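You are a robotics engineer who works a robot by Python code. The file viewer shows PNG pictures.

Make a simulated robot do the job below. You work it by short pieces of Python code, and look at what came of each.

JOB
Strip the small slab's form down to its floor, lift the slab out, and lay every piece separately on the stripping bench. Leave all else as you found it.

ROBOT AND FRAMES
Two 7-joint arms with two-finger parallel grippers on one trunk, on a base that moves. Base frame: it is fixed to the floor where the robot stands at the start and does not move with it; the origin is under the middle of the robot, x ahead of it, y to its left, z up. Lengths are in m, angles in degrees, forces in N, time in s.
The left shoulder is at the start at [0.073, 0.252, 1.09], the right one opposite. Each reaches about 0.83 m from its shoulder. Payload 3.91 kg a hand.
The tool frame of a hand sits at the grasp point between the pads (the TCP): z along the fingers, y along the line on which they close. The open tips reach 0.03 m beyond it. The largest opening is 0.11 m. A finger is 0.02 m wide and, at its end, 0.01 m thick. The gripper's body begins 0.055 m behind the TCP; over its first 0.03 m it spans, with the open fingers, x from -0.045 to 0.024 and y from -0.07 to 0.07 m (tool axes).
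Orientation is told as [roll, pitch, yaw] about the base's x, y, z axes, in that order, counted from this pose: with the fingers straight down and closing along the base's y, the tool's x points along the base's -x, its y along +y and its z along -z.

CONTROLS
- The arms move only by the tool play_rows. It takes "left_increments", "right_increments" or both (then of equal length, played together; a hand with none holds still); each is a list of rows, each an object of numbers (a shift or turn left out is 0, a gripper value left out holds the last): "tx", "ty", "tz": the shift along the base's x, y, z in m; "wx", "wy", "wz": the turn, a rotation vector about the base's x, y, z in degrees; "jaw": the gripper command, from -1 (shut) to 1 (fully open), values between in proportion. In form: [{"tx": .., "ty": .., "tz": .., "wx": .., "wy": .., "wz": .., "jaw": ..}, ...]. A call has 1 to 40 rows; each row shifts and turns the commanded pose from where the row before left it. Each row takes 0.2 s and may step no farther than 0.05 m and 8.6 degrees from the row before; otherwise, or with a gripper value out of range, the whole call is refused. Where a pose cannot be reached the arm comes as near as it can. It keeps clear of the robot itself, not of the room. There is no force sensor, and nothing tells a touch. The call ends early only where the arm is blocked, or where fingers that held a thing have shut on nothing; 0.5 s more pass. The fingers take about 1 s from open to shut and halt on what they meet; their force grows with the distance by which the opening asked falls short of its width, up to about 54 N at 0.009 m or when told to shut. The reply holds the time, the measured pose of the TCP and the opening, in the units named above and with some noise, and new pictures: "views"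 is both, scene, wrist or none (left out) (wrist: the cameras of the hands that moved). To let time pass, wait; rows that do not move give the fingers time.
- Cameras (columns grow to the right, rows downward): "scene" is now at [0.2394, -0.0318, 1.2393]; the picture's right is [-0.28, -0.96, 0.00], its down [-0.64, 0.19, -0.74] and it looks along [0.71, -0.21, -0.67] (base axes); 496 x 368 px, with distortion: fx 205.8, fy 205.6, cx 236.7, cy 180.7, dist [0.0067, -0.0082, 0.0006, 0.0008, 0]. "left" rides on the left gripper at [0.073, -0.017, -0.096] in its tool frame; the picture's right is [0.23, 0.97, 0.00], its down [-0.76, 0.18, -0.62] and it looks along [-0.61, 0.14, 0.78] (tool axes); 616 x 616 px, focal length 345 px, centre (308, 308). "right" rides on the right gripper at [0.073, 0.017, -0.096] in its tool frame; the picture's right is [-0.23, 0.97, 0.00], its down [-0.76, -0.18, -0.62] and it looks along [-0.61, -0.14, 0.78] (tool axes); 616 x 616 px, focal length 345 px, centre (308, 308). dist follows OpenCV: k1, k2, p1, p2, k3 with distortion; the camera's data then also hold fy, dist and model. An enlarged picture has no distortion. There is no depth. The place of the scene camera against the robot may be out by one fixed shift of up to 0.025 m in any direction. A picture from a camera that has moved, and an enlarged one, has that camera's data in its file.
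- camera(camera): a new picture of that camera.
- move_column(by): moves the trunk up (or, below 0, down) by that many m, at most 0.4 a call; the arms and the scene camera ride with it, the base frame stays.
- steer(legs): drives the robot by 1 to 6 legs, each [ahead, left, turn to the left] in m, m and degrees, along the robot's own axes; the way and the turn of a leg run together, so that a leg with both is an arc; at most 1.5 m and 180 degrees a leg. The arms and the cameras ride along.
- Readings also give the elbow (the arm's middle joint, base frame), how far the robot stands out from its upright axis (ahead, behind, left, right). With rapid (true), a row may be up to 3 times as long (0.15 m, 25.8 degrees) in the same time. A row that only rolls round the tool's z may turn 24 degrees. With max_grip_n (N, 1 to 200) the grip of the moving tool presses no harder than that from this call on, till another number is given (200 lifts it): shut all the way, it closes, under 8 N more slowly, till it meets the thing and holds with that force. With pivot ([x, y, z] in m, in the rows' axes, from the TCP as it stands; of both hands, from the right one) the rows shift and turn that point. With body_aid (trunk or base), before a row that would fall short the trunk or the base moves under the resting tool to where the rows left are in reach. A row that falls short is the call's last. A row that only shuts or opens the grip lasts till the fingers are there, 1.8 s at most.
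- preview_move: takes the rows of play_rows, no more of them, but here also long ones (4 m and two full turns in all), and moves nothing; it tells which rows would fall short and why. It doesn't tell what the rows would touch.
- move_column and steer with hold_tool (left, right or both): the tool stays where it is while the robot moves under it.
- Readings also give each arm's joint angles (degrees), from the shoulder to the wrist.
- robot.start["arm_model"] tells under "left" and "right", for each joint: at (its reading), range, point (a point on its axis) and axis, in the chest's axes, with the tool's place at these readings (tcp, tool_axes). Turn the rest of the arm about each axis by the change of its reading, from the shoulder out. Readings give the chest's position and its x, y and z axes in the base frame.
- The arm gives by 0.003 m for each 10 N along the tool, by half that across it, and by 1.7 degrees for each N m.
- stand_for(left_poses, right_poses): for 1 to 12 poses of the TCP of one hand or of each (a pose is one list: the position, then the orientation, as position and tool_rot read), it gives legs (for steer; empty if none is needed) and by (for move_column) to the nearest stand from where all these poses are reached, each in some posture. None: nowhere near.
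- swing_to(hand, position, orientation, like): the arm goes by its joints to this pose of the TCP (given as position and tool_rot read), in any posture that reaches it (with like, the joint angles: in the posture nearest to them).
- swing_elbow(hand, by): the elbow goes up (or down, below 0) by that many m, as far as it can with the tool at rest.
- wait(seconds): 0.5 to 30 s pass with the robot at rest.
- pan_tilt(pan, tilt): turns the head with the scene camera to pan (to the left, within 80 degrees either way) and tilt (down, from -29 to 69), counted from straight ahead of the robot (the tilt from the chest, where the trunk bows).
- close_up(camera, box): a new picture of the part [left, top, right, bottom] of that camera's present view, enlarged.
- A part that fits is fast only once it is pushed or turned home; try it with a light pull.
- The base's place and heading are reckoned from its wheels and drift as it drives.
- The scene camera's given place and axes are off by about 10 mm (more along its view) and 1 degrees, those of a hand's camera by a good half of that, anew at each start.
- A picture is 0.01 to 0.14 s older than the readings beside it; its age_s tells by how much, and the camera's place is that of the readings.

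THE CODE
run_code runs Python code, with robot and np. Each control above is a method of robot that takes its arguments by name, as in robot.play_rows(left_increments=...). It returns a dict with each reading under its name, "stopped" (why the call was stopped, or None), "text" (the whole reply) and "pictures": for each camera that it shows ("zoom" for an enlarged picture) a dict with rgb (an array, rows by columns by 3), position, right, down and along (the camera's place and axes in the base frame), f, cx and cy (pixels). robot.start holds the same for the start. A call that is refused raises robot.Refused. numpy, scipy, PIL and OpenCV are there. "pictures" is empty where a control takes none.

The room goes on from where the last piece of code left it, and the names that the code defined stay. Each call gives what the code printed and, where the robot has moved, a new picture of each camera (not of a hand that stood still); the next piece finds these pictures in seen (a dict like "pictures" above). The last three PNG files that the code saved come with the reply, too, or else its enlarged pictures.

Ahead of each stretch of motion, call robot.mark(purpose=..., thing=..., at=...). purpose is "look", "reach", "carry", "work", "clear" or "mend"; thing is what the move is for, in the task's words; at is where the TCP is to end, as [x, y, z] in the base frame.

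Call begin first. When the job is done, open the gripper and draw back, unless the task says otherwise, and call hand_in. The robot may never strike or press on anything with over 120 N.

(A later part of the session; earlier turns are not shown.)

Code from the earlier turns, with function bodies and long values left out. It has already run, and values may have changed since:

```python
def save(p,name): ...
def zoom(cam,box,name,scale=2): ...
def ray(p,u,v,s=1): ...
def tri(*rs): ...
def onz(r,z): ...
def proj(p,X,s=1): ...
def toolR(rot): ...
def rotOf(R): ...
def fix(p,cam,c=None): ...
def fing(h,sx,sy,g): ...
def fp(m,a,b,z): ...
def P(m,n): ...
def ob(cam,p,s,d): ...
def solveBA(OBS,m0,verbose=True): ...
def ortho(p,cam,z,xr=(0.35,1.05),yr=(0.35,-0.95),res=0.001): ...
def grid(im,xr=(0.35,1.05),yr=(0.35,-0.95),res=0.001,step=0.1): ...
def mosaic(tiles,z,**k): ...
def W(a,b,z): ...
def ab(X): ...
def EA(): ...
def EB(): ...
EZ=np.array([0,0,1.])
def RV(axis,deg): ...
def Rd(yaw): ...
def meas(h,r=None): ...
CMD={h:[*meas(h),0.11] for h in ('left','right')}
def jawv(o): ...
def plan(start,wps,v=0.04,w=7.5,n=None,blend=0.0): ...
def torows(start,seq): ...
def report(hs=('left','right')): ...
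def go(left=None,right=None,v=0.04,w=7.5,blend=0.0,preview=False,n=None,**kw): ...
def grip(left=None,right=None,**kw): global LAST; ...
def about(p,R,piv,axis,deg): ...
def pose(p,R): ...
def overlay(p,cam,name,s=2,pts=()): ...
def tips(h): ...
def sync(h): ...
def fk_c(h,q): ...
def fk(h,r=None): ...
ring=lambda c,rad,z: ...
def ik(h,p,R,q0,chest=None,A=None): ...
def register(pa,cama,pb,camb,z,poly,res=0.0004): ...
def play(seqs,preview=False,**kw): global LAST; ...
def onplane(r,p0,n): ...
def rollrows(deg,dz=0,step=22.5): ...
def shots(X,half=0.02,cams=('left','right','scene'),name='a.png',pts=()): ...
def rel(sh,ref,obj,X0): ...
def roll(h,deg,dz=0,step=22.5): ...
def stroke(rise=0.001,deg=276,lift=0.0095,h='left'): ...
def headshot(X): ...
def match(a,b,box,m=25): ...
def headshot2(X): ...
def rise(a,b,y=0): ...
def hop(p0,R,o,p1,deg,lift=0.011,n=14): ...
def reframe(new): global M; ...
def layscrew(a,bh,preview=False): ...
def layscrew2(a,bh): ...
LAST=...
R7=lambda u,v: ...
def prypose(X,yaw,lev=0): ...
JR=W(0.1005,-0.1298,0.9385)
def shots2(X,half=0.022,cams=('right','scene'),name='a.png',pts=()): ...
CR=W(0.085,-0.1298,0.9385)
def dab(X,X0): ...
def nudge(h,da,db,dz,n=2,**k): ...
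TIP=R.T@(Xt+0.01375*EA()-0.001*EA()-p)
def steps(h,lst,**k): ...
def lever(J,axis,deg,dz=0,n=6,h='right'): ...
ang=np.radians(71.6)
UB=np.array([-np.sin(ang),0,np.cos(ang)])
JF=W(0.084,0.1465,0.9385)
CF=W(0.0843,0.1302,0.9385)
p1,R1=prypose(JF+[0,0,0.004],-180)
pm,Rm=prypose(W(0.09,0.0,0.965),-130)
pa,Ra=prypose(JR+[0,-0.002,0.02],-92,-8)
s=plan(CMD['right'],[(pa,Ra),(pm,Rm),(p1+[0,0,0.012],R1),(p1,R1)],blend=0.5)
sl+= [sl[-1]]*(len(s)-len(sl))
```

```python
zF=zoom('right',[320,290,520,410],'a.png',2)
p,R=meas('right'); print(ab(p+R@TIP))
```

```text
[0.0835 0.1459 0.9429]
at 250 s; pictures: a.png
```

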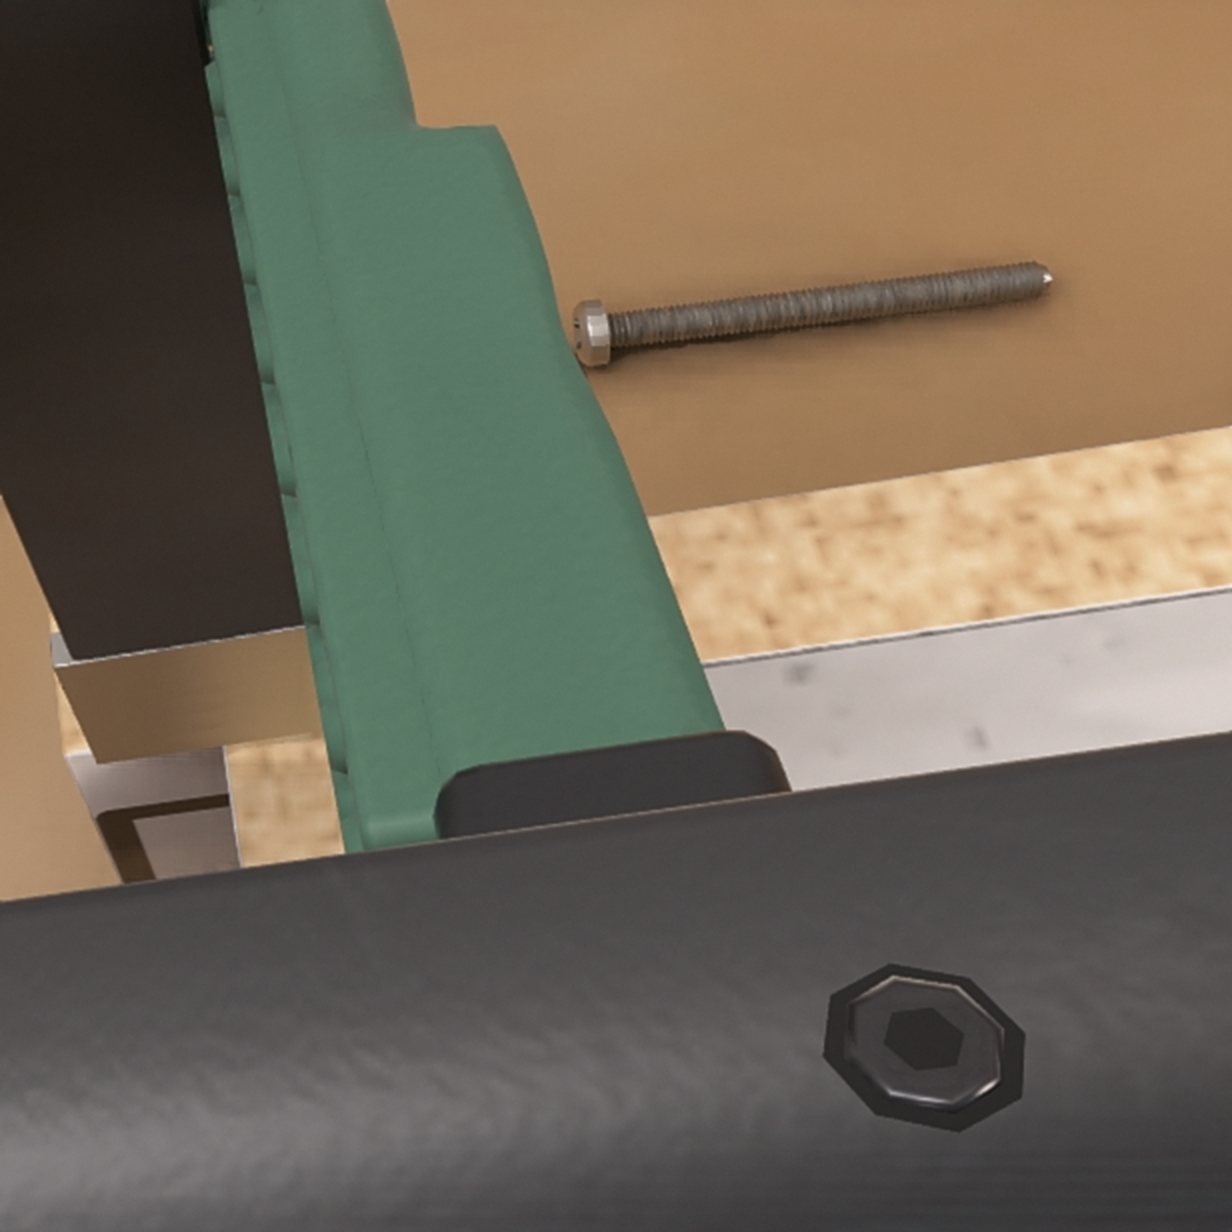

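```python
q=fix(zF,'right')
for n,uv in [('ear corner',(65,756)),('F inner',(703,661)),('F inner',(1230,586)),('F outer',(650,517)),('F outer',(1230,427)),('L outer',(226,760)),('L outer',(240,865))]: print(n,ab(onz(ray(q,*uv,2),0.9385)))
for z in (0.9385,0.941,0.943): print(z,ab(onz(ray(q,99,763,2),z)),ab(onz(ray(q,320,733,2),z)))
print(ab(q['position']))
```

```text
ear corner [0.0849 0.1633 0.9385]
F inner [0.085  0.092  0.9385]
F inner [0.0848 0.0376 0.9385]
F outer [0.1035 0.0931 0.9385]
F outer [0.1033 0.0307 0.9385]
L outer [0.0816 0.1451 0.9385]
L outer [0.0693 0.1454 0.9385]
0.9385 [0.0834 0.1594 0.9385] [0.0831 0.1343 0.9385]
0.941 [0.0824 0.1592 0.941 ] [0.0821 0.1343 0.941 ]
0.943 [0.0816 0.1589 0.943 ] [0.0813 0.1343 0.943 ]
[-0.0118  0.1348  1.1662]
at 250 s; pictures: none, as the robot has not moved
```

```python
robot.mark(purpose='work',thing='far side board of the form',at=(p-[0,0,0.01]).tolist())
steps('right',[(1.5,-2.2,-1.5),(1.9,-2.2,-3.8),(1.9,-2.2,-5.2)])
zF=zoom('right',[315,335,385,405],'a.png',1.5)
p,R=meas('right'); print(ab(p+R@TIP))
```

```text
t 251.1 stopped: None chest [0.1789, -0.0677, 1.0983]
right ab [0.0551 0.1458 1.0638] rot [0.5, 72.1, -176.8] open 0.0233 err mm(a,b,z) [-0.8  1.5  3.7] deg [-0.13 -0.51  0.11] q [140.0, -1.2, -100.2, 106.6, -143.5, 95.7, 107.8] elb [0.5129, -0.2835, 1.1942]
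[0.0862 0.1455 0.9413]
at 251 s; pictures: scene, a.png
```

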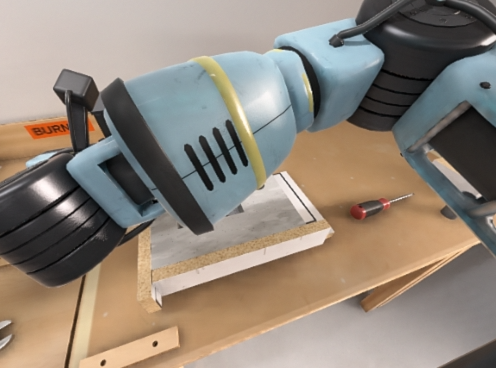

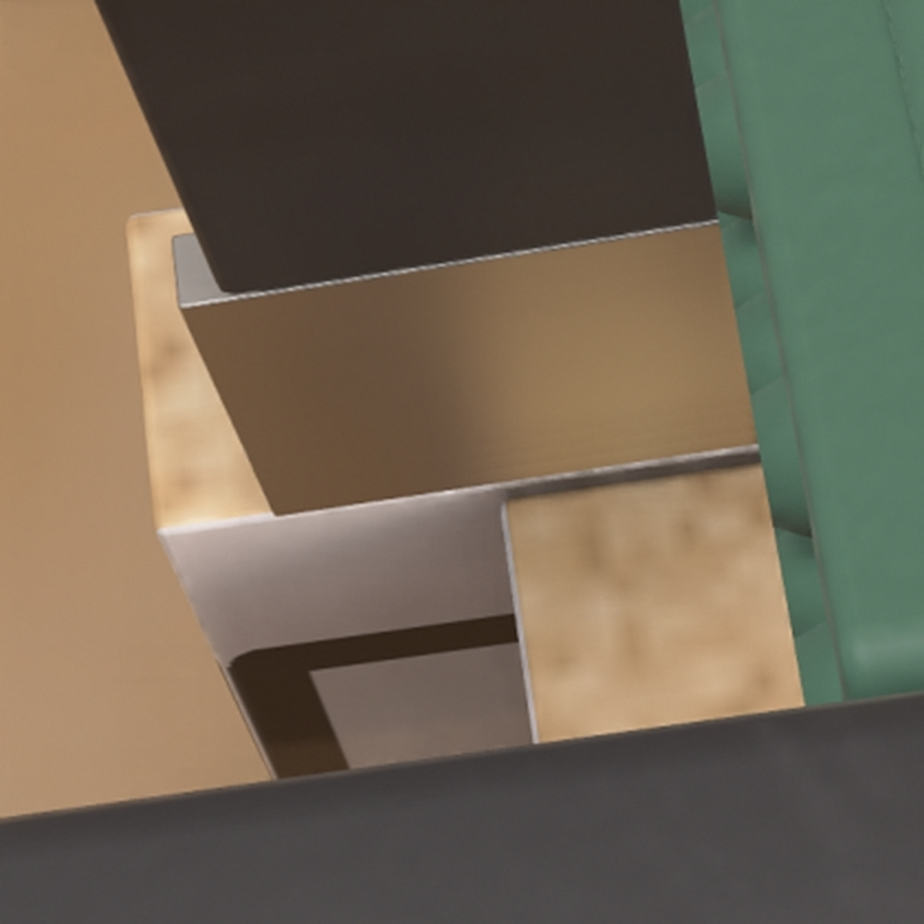

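```python
steps('right',[(0,0,2.2),(-0.3,0,2.7),(-0.6,0,2.7),(-0.9,0,2.6)])
zF=zoom('right',[315,335,385,405],'a.png',1.5)
p,R=meas('right'); print(ab(p+R@TIP))
```

```text
t 252.0 stopped: None chest [0.1782, -0.0673, 1.0993]
right ab [0.0546 0.1459 1.0633] rot [0.1, 72.1, -176.9] open 0.0233 err mm(a,b,z) [-0.4  1.6  0.6] deg [-0.01 -0.5   0.39] q [140.1, -1.2, -100.2, 106.9, -143.4, 95.7, 107.9] elb [0.5129, -0.2835, 1.1942]
[0.0857 0.1461 0.9408]
at 252 s; pictures: scene, a.png
```

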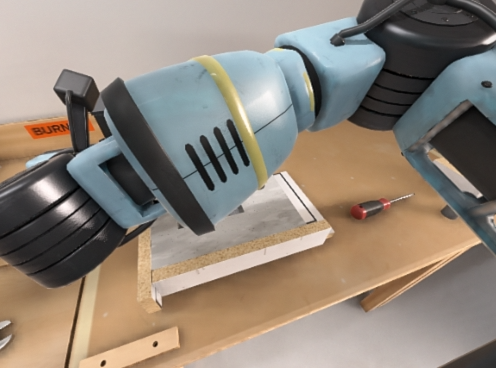

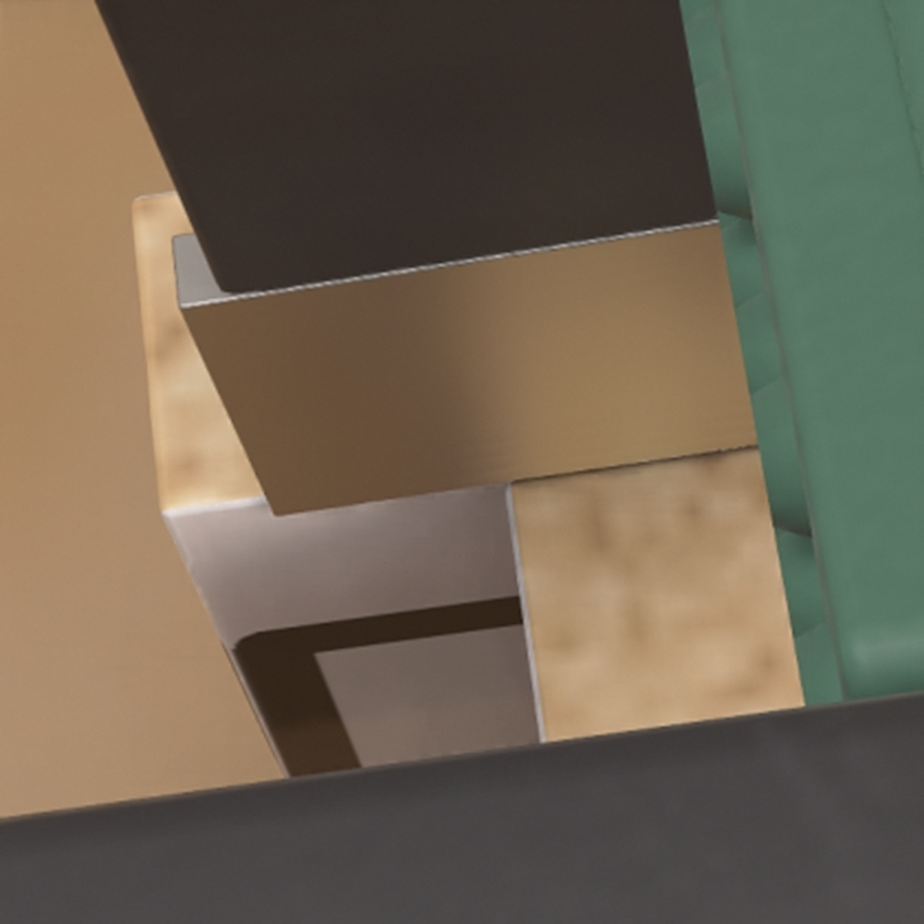

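```python
z0=meas('right')[0][2]
steps('right',[(0,0,-1.5),(0,0,-4),(0,0,-7),(0,0,-9.5)])
assert z0-meas('right')[0][2]>0.002
lever(JF,EB(),8,n=4)
zF=zoom('right',[315,335,385,405],'a.png',1.5)
```

```text
t 253.1 stopped: None chest [0.1774, -0.0674, 1.0987]
right ab [0.0531 0.1458 1.058 ] rot [0.3, 72.7, -177.1] open 0.0233 err mm(a,b,z) [-1.9  1.5  4.8] deg [-0.04 -1.1  -0.  ] q [139.5, -1.5, -100.8, 106.9, -144.5, 96.3, 108.6] elb [0.5127, -0.2797, 1.1919]
t 254.1 stopped: None chest [0.1776, -0.0673, 1.0986]
right ab [0.0712 0.1445 1.0598] rot [-0.1, 64.5, -177.3] open 0.0233 err mm(a,b,z) [-0.8  0.2  3.5] deg [ 0.09 -0.9   0.17] q [138.7, 0.0, -96.9, 101.9, -137.1, 91.5, 102.0] elb [0.5144, -0.2877, 1.1879]
at 254 s; pictures: scene, right, a.png
```

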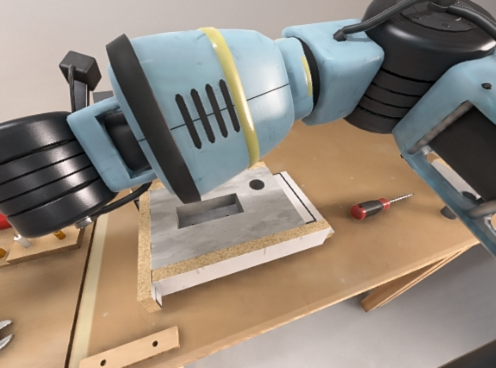

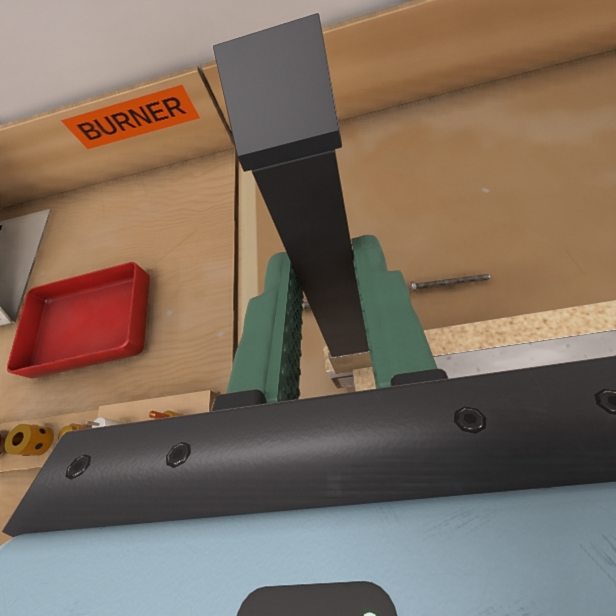

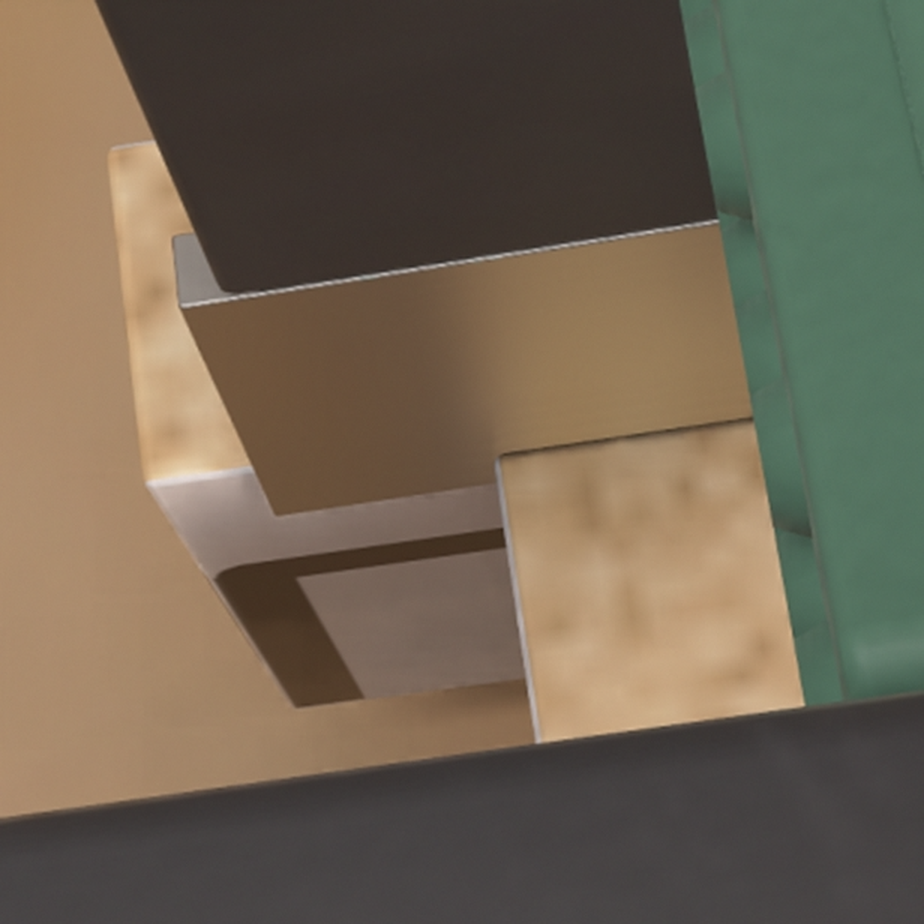

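```python
lever(JF,EB(),7,dz=0.001,n=4)
zF=zoom('right',[315,335,385,405],'a.png',1.5)
```

```text
t 255.2 stopped: None chest [0.1798, -0.0667, 1.0976]
right ab [0.086  0.1461 1.0549] rot [0.1, 57.2, -177.0] open 0.0233 err mm(a,b,z) [-0.6  1.8 -1.1] deg [-0.03 -0.6   0.3 ] q [137.5, 0.2, -94.4, 96.5, -130.9, 88.5, 96.0] elb [0.5148, -0.2897, 1.1834]
at 255 s; pictures: scene, right, a.png
```

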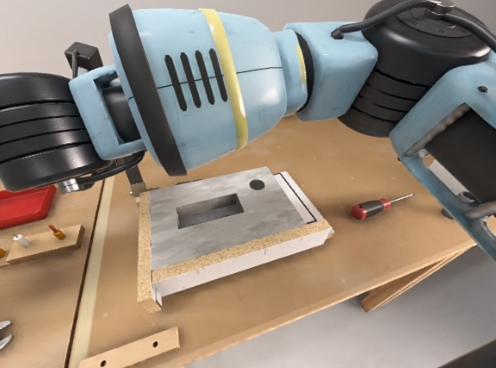

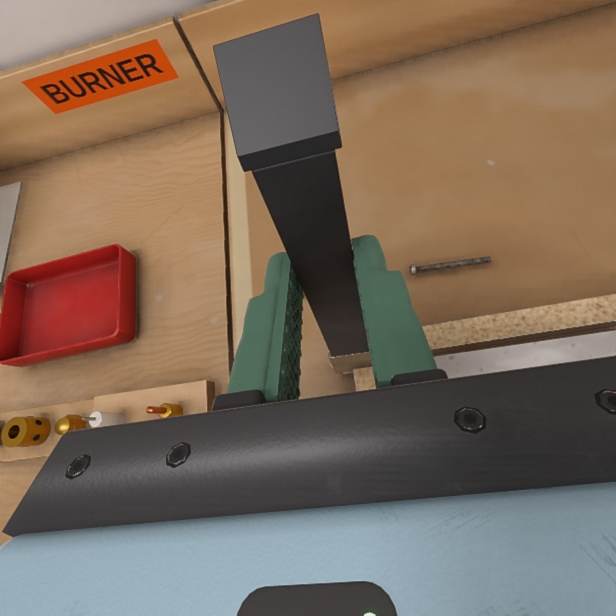

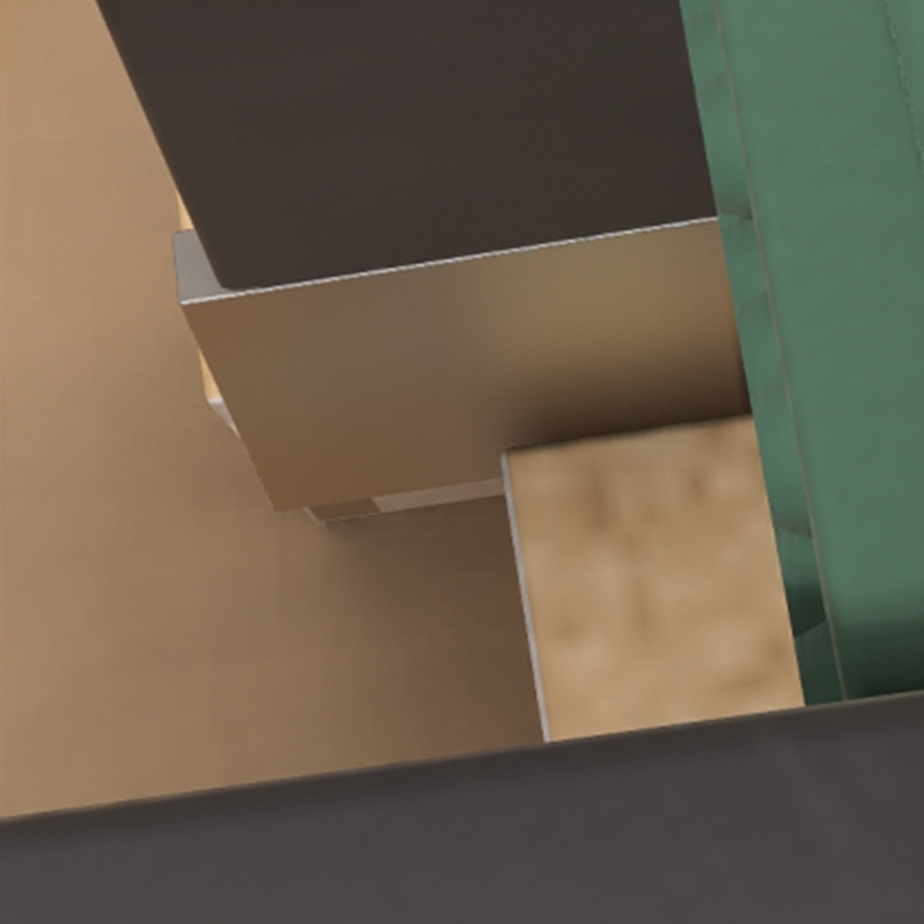

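```python
sync('right')
JL=W(-0.1015,0.1290,0.9385); CL=W(-0.085,0.1293,0.9385)
p1,R1=prypose(JL+[0,0,0.005],-90)
robot.mark(purpose='carry',thing='pry bar',at=p1.tolist())
pa,Ra=prypose(JF+[0.004,0,0.018],-178,10)
pm,Rm=prypose(W(0.0,0.135,0.962),-130)
go(right=[(pa,Ra),(pm,Rm),(p1+[0,0,0.01],R1),(p1,R1)],blend=0.4)
sh=shots2(CL-0.012*EA()+[0,0,0.003],half=0.025)
p,R=meas('right'); print(ab(p+R@TIP))
```

```text
t 258.7 stopped: None chest [0.1793, -0.0669, 1.099]
right ab [-0.1011  0.0972  1.0662] rot [0.2, 71.1, -87.5] open 0.0233 err mm(a,b,z) [ 0.4 -1.8 -0.1] deg [-0.5  -0.09 -0.31] q [157.6, 34.9, -122.1, 130.3, -129.5, -10.7, 54.6] elb [0.4342, -0.4899, 1.2495]
[-0.1008  0.1261  0.9431]
at 259 s; pictures: scene, right, a.png
```

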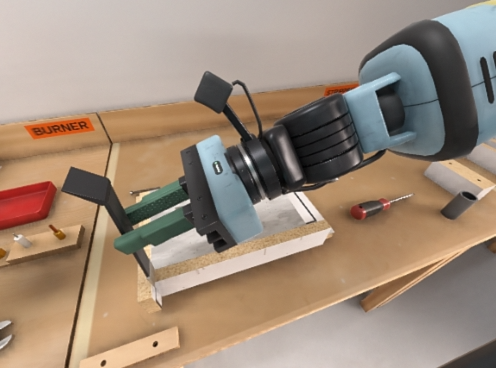

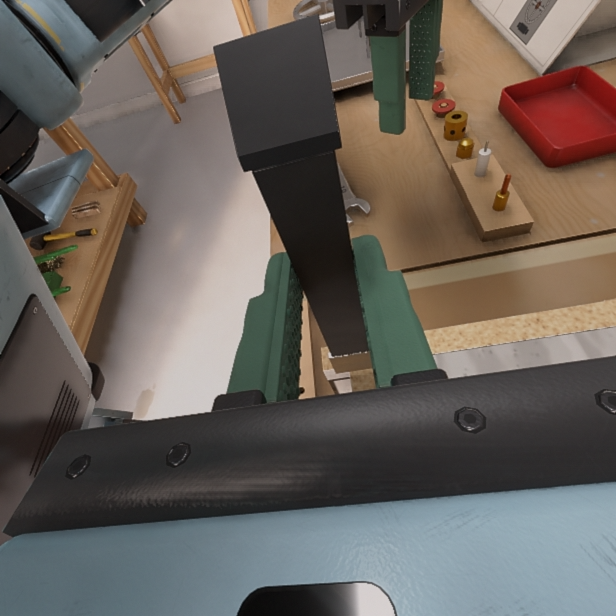

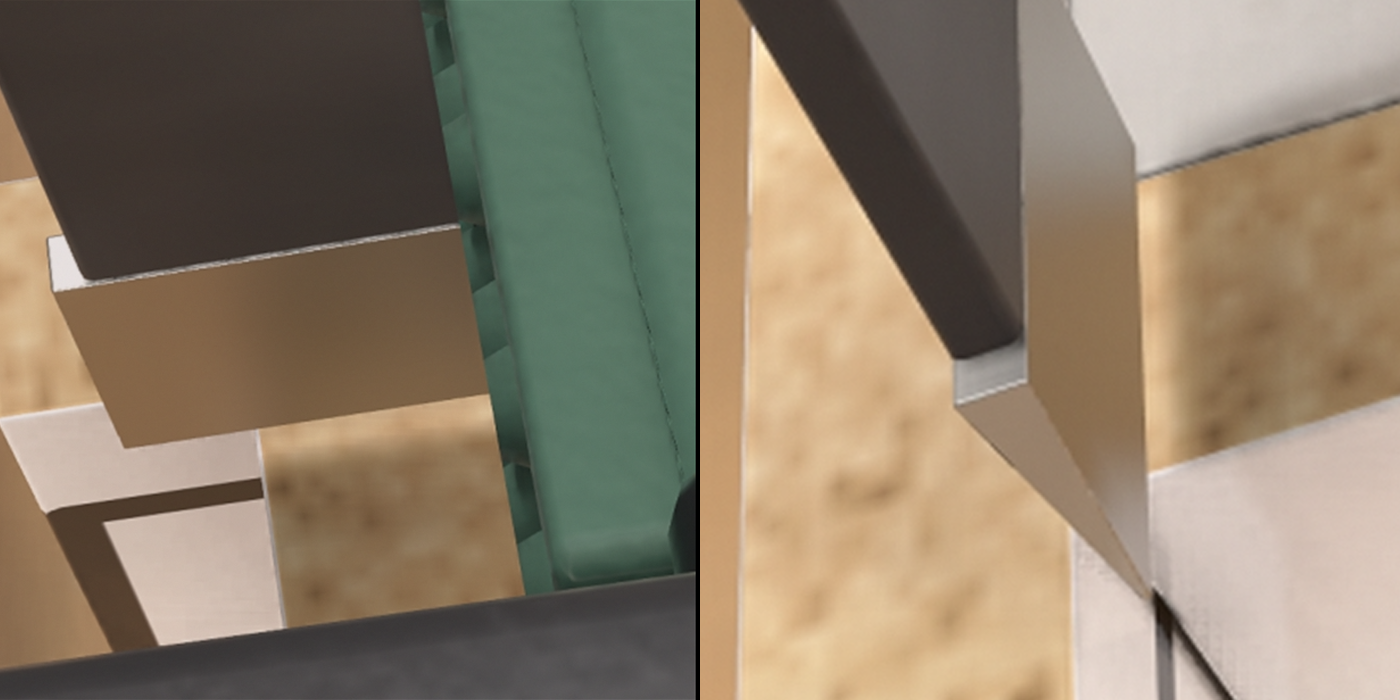

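```python
X0=W(-0.103,0.130,0.9385)
Xt,e,_=rel(sh,{'right':(253,383),'scene':(1068.5,501)},{'right':(127,445),'scene':(1151,601)},X0); d=dab(Xt,X0); print(d,e)
da=-11.3-d[0]; db=-0.6-d[1]; dz=-d[2]
assert abs(da)<5 and abs(db)<9 and 0<d[2]<8
robot.mark(purpose='work',thing='left side board of the form',at=(p-[0,0,0.01]).tolist())
steps('right',[(da*0.7,db*0.7,min(0,dz+2)),(da,db,dz+1.0)])
sh=shots2(CL-0.018*EA()+[0,0,0.002],half=0.02)
```

```text
[-9.1 -5.2  4.1] [0.0003, 0.0003]
t 259.6 stopped: None chest [0.1792, -0.067, 1.099]
right ab [-0.1026  0.1031  1.0636] rot [0.2, 71.1, -87.5] open 0.0233 err mm(a,b,z) [ 1.1 -0.6  0.4] deg [-0.5  -0.09 -0.31] q [155.6, 34.7, -120.4, 130.5, -129.1, -8.9, 53.6] elb [0.4452, -0.4865, 1.2432]
at 260 s; pictures: scene, right, a.png
```

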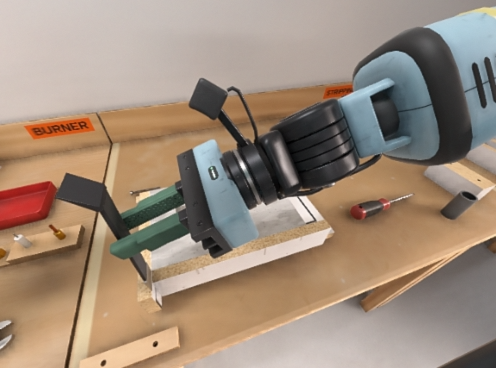

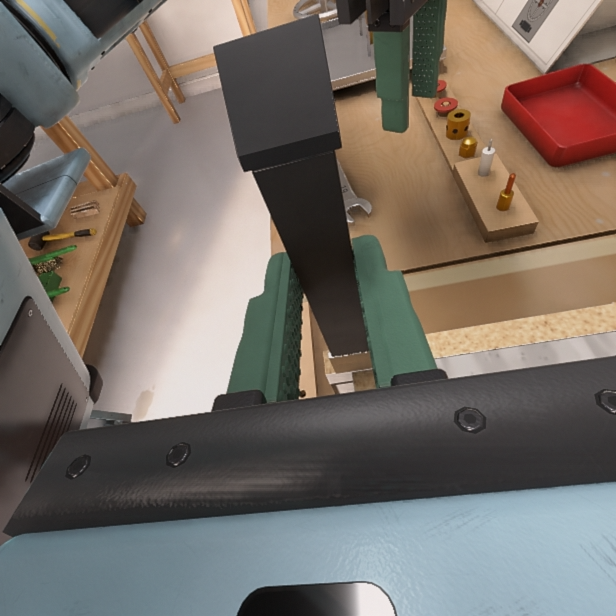

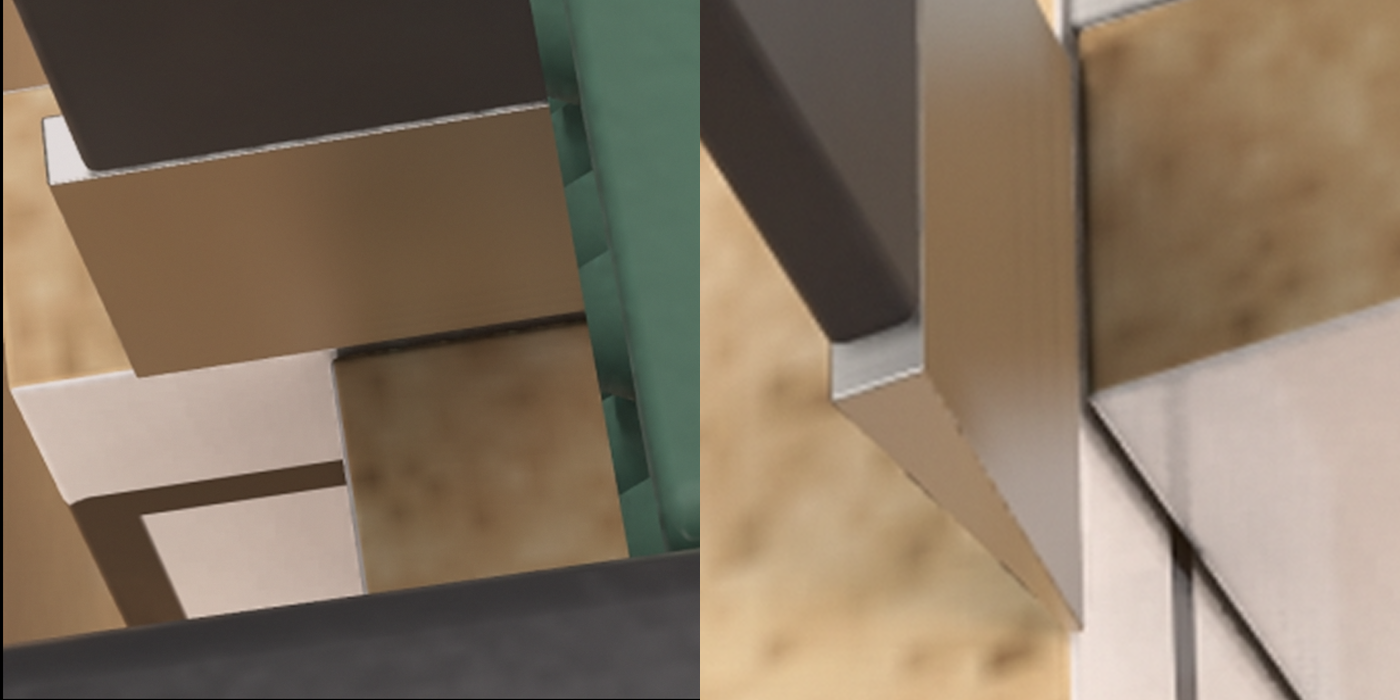

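```python
Xt,e,_=rel(sh,{'right':(333,346),'scene':(1069,407)},{'right':(138,375),'scene':(1079,629)},X0); d=dab(Xt,X0); print(d,e)
db=-0.65-d[1]; z0=meas('right')[0][2]-d[2]/1000
steps('right',[(0,db,0),(0,db,-d[2]-0.3),(0,db,-d[2]-1.5),(0,db,-d[2]-3)])
sh=shots2(CL-0.018*EA()+[0,0,0.002],half=0.02)
print(z0-meas('right')[0][2])
```

```text
[-11.   -0.5   1.1] [0.0, 0.0]
t 260.5 stopped: None chest [0.1788, -0.0674, 1.0991]
right ab [-0.103   0.103   1.0633] rot [0.5, 71.4, -87.1] open 0.0233 err mm(a,b,z) [ 0.7 -0.5  4.2] deg [-0.19 -0.17 -0.19] q [155.1, 34.8, -120.0, 130.5, -129.1, -8.7, 53.1] elb [0.4422, -0.4874, 1.2409]
-0.0007999999999999119
at 261 s; pictures: scene, a.png
```

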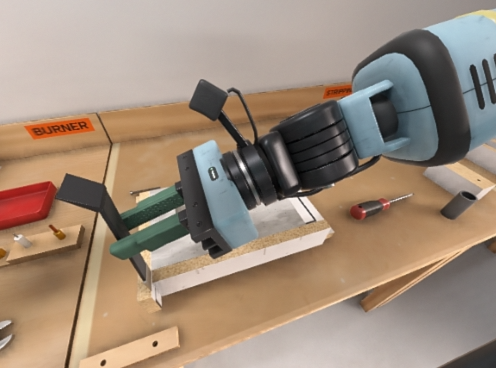

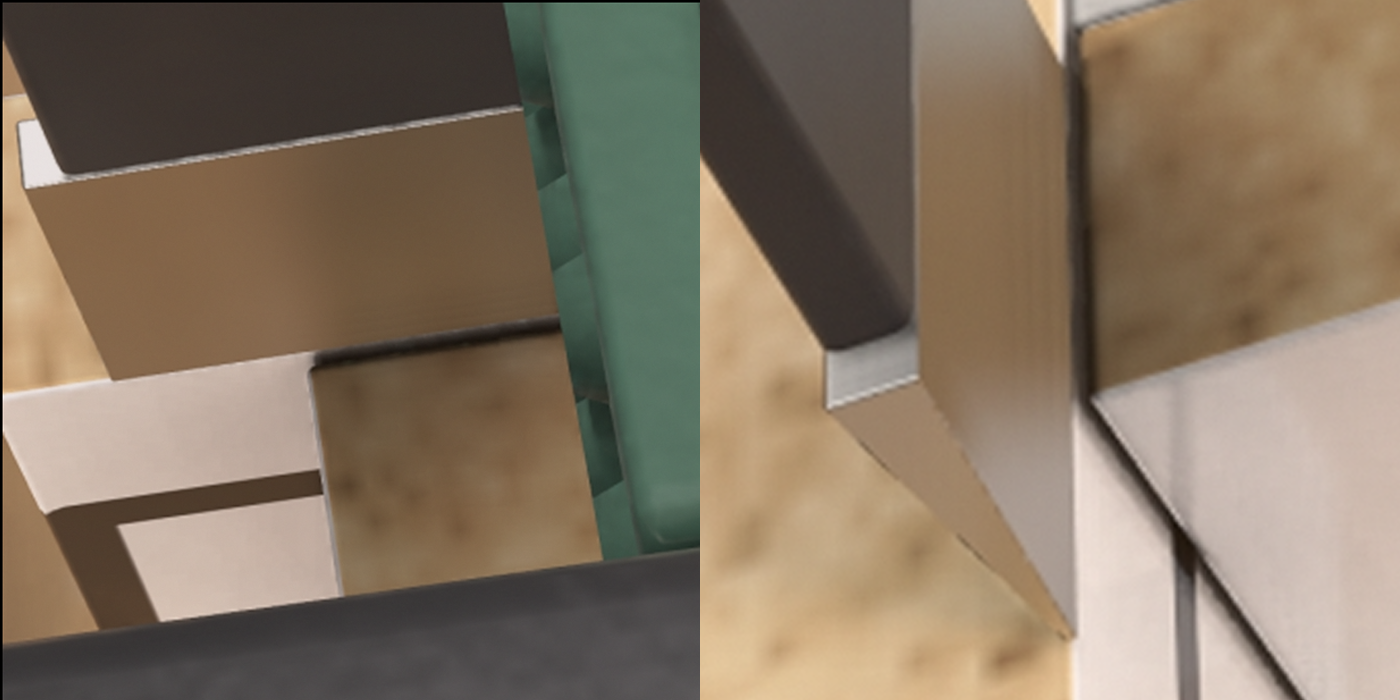

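```python
z0=meas('right')[0][2]
steps('right',[(0,0,2.8),(0,-0.3,3.3),(0,-0.6,3.3),(0,-0.9,3.2),(0,-0.9,2.0),(0,-0.9,0)])
print(z0-meas('right')[0][2])
if z0-meas('right')[0][2]>0.002:
    steps('right',[(0,0,-3.5),(0,0,-6.5)])
    lever(JL,EA(),-15,dz=0.001,n=7)
sh=shots2(CL-0.018*EA()+[0,0,0.002],half=0.03)
```

```text
t 261.9 stopped: None chest [0.1789, -0.0671, 1.0991]
right ab [-0.1029  0.1029  1.0633] rot [0.4, 71.5, -87.4] open 0.0233 err mm(a,b,z) [0.8 0.3 4.2] deg [-0.09 -0.13 -0.4 ] q [154.9, 35.0, -119.9, 130.5, -128.9, -8.7, 53.0] elb [0.4452, -0.4885, 1.2358]
0.0
at 262 s; pictures: scene, a.png
```

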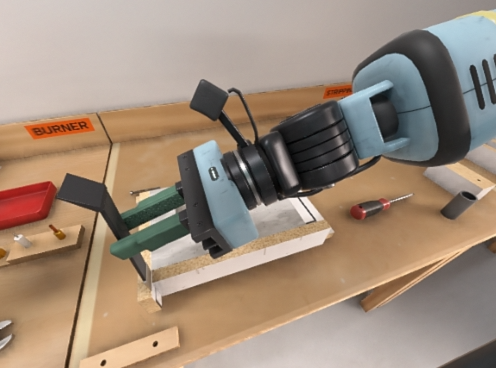

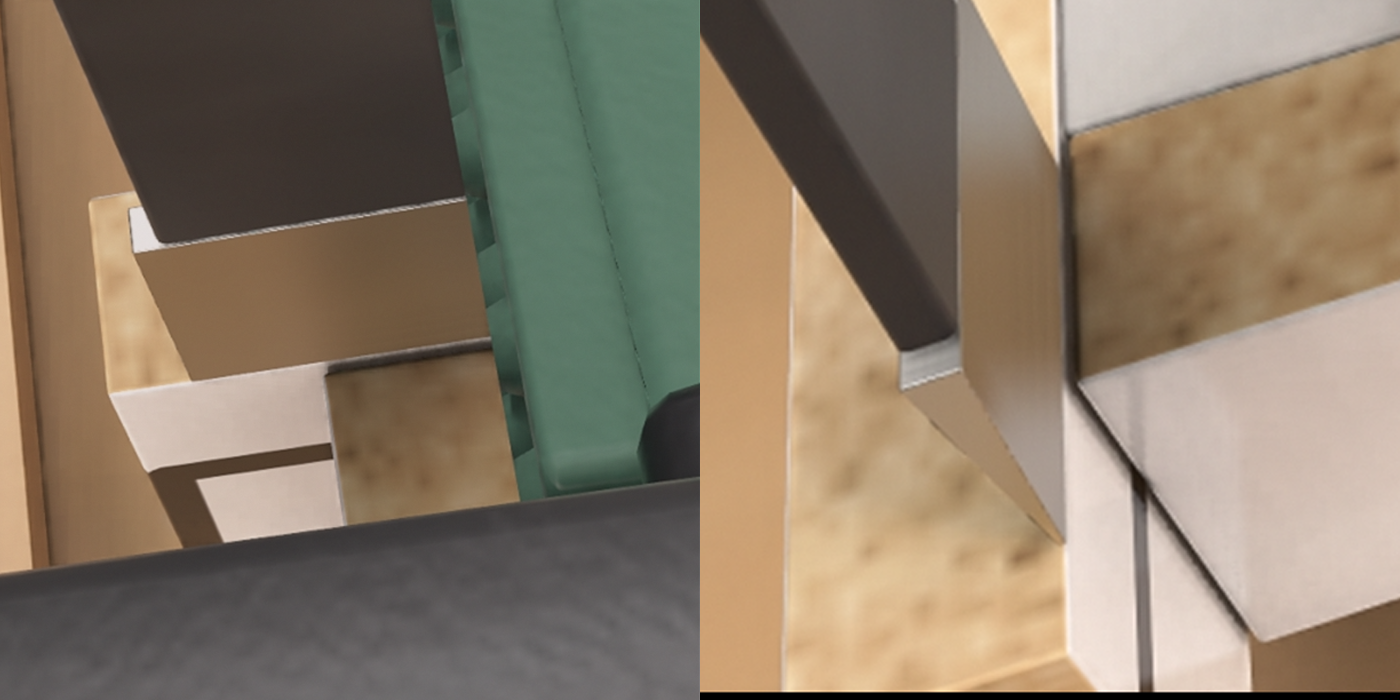

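```python
steps('right',[(0,0,3.0),(0,-0.3,3.5),(0,-0.6,3.5),(0,-0.9,3.4)])
sh=shots2(CL-0.018*EA()+[0,0,0.002],half=0.02)
```

```text
t 263.0 stopped: None chest [0.1793, -0.0669, 1.0989]
right ab [-0.1049  0.1011  1.0626] rot [0.2, 71.2, -87.5] open 0.0233 err mm(a,b,z) [-1.2 -0.6  0.1] deg [-0.4  -0.08 -0.31] q [155.3, 35.0, -120.3, 130.6, -128.9, -8.9, 53.1] elb [0.4407, -0.4896, 1.2396]
at 263 s; pictures: scene, a.png
```

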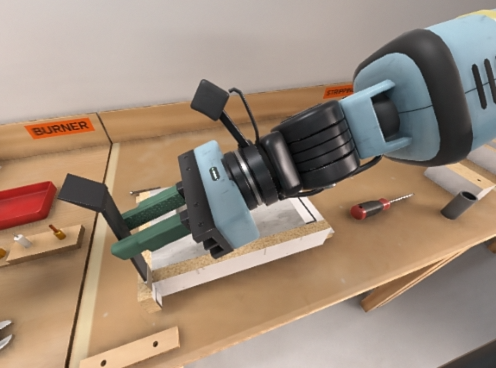

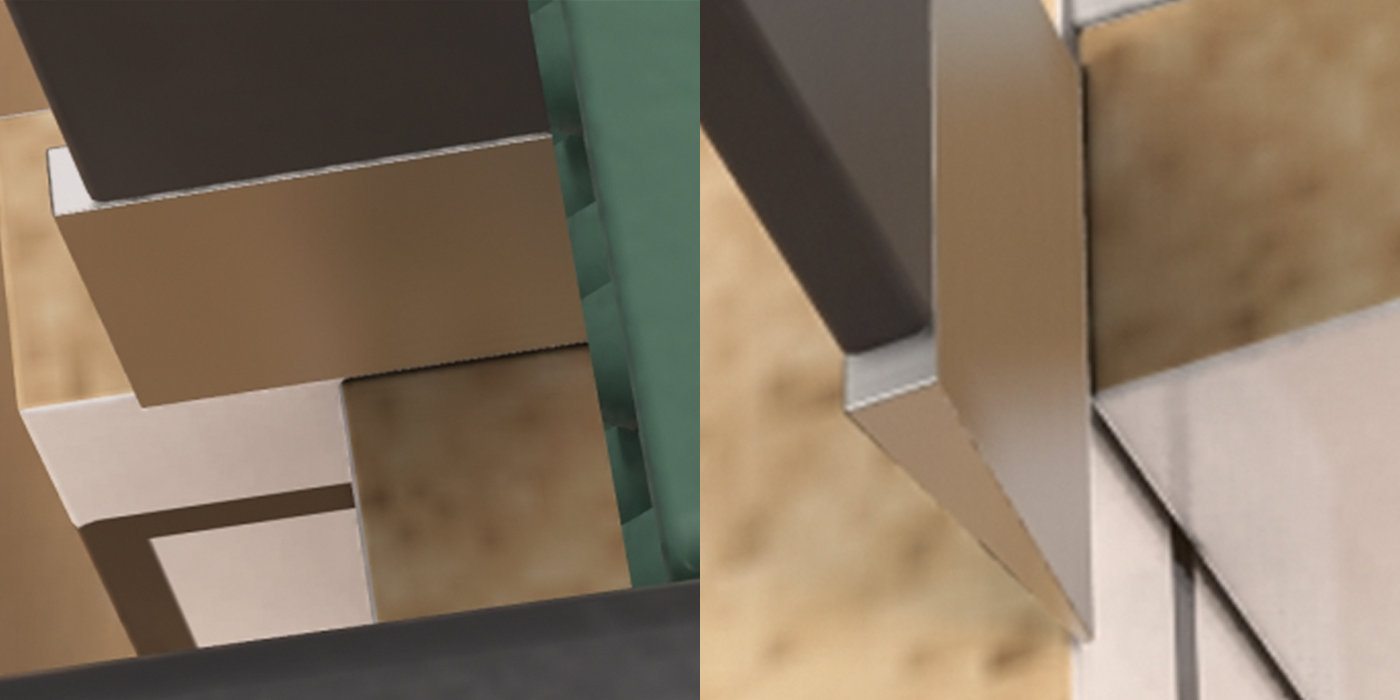

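```python
steps('right',[(0,0,-1.5),(0,0,-4),(0,0,-7),(0,0,-9.5)])
assert z0-meas('right')[0][2]>0.003
lever(JL,EA(),-15,dz=0.001,n=7)
sh=shots2(CL-0.005*EA()+[0,0,-0.01],half=0.04)
```

```text
t 264.0 stopped: None chest [0.1783, -0.0674, 1.0986]
right ab [-0.1046  0.1001  1.0585] rot [0.8, 71.9, -86.8] open 0.0233 err mm(a,b,z) [-0.9 -1.6  5.5] deg [ 0.31 -0.23 -0.18] q [153.5, 35.6, -119.6, 130.7, -129.1, -8.5, 51.7] elb [0.4465, -0.4934, 1.2313]
t 265.8 stopped: None chest [0.1783, -0.067, 1.0986]
right ab [-0.1038  0.1326  1.0557] rot [-0.3, 56.7, -87.7] open 0.0233 err mm(a,b,z) [-0.1 -0.8  0.2] deg [ 0.09  0.17 -0.07] q [169.4, 19.9, -126.6, 125.1, -145.9, -11.2, 83.3] elb [0.4231, -0.4081, 1.3173]
at 266 s; pictures: scene, right, a.png
```

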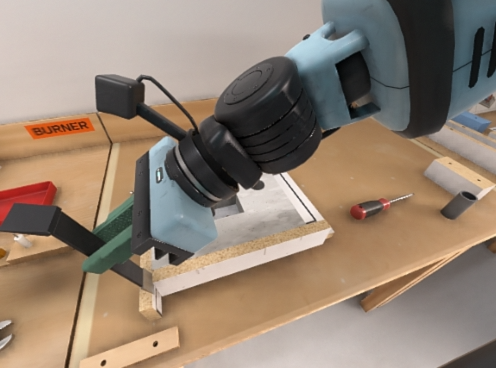

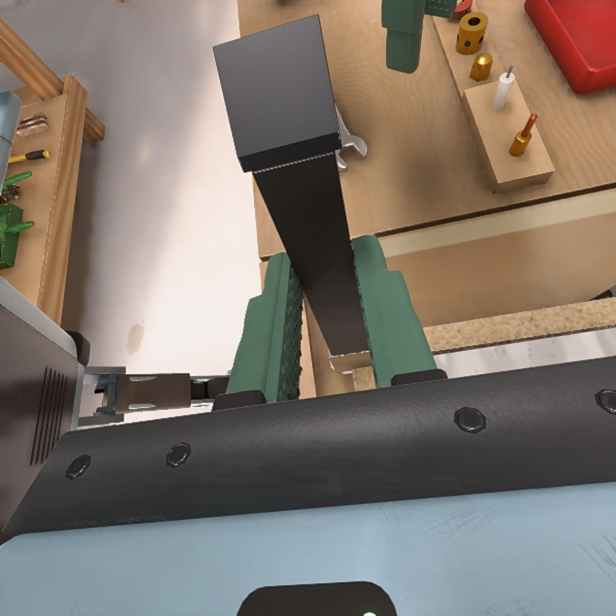

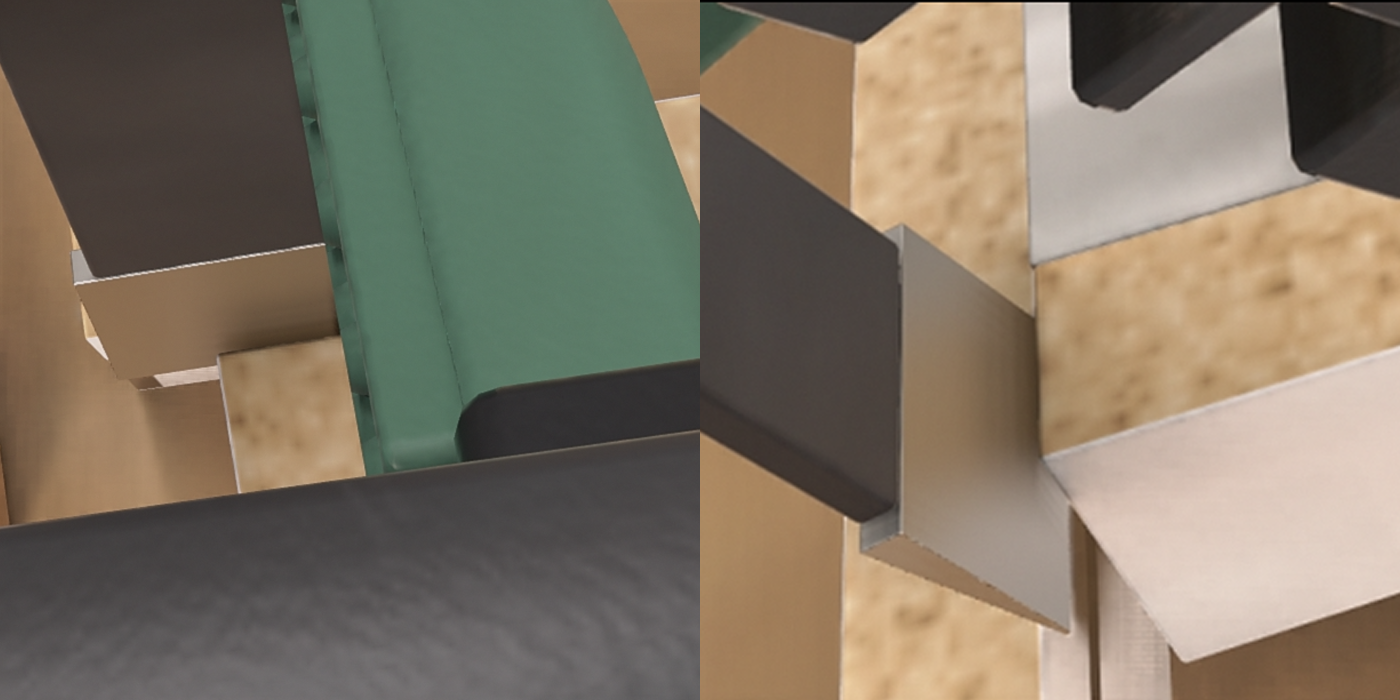

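```python
NB=np.array([-UB[2],0,UB[0]]); YB=np.cross(UB,NB); print(UB,NB,YB)
def sidepose(X,th,ph=21):
    t,f=np.radians(th),np.radians(ph)
    u=np.cos(f)*(-np.sin(t)*EA()+np.cos(t)*EB())-np.sin(f)*EZ; n=-(np.cos(t)*EA()+np.sin(t)*EB()); y=np.cross(u,n)
    R=np.array([u,n,y]).T@np.array([UB,NB,YB])
    up=y*np.sign(y[2])
    return X-0.01375*up-R@TIP,R
MN=W(-0.0852,-0.130,0.897)
c0=np.array(LAST['chest position'])
for back in (0,0.08,0.15):
    for th in (6.5,35):
        p,R=sidepose(MN,th); print(back,th,ab(p),ik('right',p,R,np.array([130,60,-90,120,-90,90,0.]),chest=c0-[back,0,0]))
sync('right')
pa,Ra=prypose(JL+[0,0.003,0.02],-92,10)
wps=[(pa,Ra),(W(-0.08,-0.1,1.09),prypose(JL,-120)[1]),sidepose(MN+[0.015,-0.025,0.07],12,45),sidepose(MN+[0.008,-0.018,0],6.5),sidepose(MN,6.5),sidepose(MN,35)]
go(right=wps,preview=True)
```

```text
[-0.94887601  0.          0.31564904] [-0.31564904  0.         -0.94887601] [-0. -1.  0.]
0 6.5 [-0.1014 -0.2522  0.9282] (array([ 101.,  104., -112.,  144.,  -79.,  -28.,   32.]), np.float64(4.6), array([ 0.141, -0.648,  1.096]))
0 35 [-0.0412 -0.2451  0.9282] (array([ 122.,   93., -118.,  122.,   18.,   27.,  -59.]), np.float64(0.0), array([ 0.208, -0.653,  1.075]))
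0.08 6.5 [-0.1014 -0.2522  0.9282] (array([ 112.,   92., -113.,  135.,  -57.,  -25.,   19.]), np.float64(0.0), array([ 0.129, -0.653,  1.075]))
0.08 35 [-0.0412 -0.2451  0.9282] (array([ 83.,  80., -72., 108.,   6.,  27., -44.]), np.float64(0.0), array([ 0.19 , -0.642,  1.043]))
0.15 6.5 [-0.1014 -0.2522  0.9282] (array([ 105.,   82., -100.,  124.,  -52.,  -22.,   19.]), np.float64(0.0), array([ 0.116, -0.645,  1.063]))
0.15 35 [-0.0412 -0.2451  0.9282] (array([ 70.,  65., -47.,  93., -26.,  33., -16.]), np.float64(0.0), array([ 0.165, -0.611,  0.978]))
right hand would fall short: row 4, 5, 6, 7, 10, 11, 12, 13, 14, 15, 16, 17, 18, 19, 20 (row 4: joint 1, 5 at its end (1 is at the shoulder); short by 0.022 m and 3.0 degrees; another posture of the arm reaches the last pose; with body_aid the robot looks for a place from which the rows are in reach)
at 266 s; pictures: scene
```

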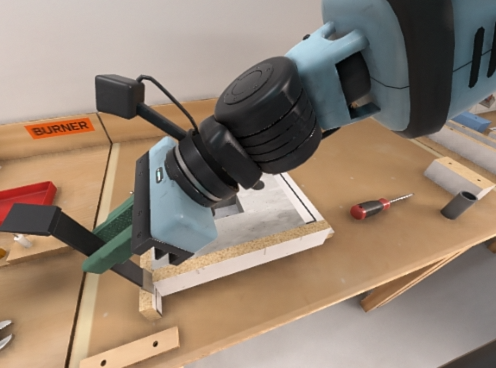

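```python
for dc in ([0,0,0.15],[-0.05,0,0.15],[-0.12,-0.10,0]):
    q=np.array([130,60,-90,120,-90,-20,0.])
    for th in (6.5,20,35):
        p,R=sidepose(MN,th); s=ik('right',p,R,q,chest=c0+dc); q=s[0]; print(dc,th,s)
print(robot.stand_for(right_poses=[pose(*sidepose(MN,t)) for t in (6.5,35)])['text'])
for yw,lv in ((-90,10),(-90,-10),(-100,0),(-110,-10)):
    go(right=[(pa,Ra),prypose(W(-0.07,-0.12,0.965),yw,lv)],preview=True)
```

```text
[0, 0, 0.15] 6.5 (array([  88.,   81., -124.,  124.,  -88.,  -53.,   34.]), np.float64(0.0), array([ 0.25 , -0.644,  1.185]))
[0, 0, 0.15] 20 (array([  96.,   81., -124.,  115., -108.,  -43.,   56.]), np.float64(0.0), array([ 0.261, -0.643,  1.19 ]))
[0, 0, 0.15] 35 (array([ 107.,   74., -131.,  104., -131.,  -45.,   81.]), np.float64(0.0), array([ 0.302, -0.632,  1.193]))
[-0.05, 0, 0.15] 6.5 (array([  90.,   78., -119.,  119.,  -84.,  -48.,   36.]), np.float64(0.0), array([ 0.222, -0.638,  1.177]))
[-0.05, 0, 0.15] 20 (array([  99.,   75., -122.,  109., -107.,  -41.,   61.]), np.float64(0.0), array([ 0.241, -0.634,  1.183]))
[-0.05, 0, 0.15] 35 (array([ 110.,   67., -131.,   96., -129.,  -46.,   86.]), np.float64(0.0), array([ 0.289, -0.617,  1.19 ]))
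[-0.12, -0.1, 0] 6.5 (array([ 113.,   70., -112.,  135.,  -34.,  -43.,    0.]), np.float64(0.0), array([ 0.211, -0.723,  1.059]))
[-0.12, -0.1, 0] 20 (array([ 109.,   71., -104.,  124.,  -52.,  -20.,   18.]), np.float64(0.0), array([ 0.207, -0.724,  1.054]))
[-0.12, -0.1, 0] 35 (array([ 122.,   64., -117.,  109., -124.,  -20.,   94.]), np.float64(0.0), array([ 0.246, -0.706,  1.08 ]))
legs: []
by: 0.1
right hand would fall short: row 4, 5, 6, 7, 8, 9, 10 (row 4: joint 1, 5 at its end (1 is at the shoulder); short by 0.026 m and 1.0 degrees; another posture of the arm reaches the last pose; with body_aid the robot looks for a place from which the rows are in reach)
right hand would fall short: row 6, 7, 8, 9, 10 (row 6: joint 1, 5 at its end (1 is at the shoulder); short by 0.009 m and 0.0 degrees; another posture of the arm reaches the last pose; with body_aid the robot looks for a place from which the rows are in reach)
right hand would fall short: row 4, 5, 6, 7, 8, 9, 10 (row 4: joint 1, 5 at its end (1 is at the shoulder); short by 0.011 m and 0.0 degrees; another posture of the arm reaches the last pose; with body_aid the robot looks for a place from which the rows are in reach)
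right hand would fall short: row 6, 7, 8, 9, 10, 11 (row 6: joint 1, 5 at its end (1 is at the shoulder); short by 0.034 m and 3.0 degrees; another posture of the arm reaches the last pose; with body_aid the robot looks for a place from which the rows are in reach)
at 266 s; pictures: scene
```

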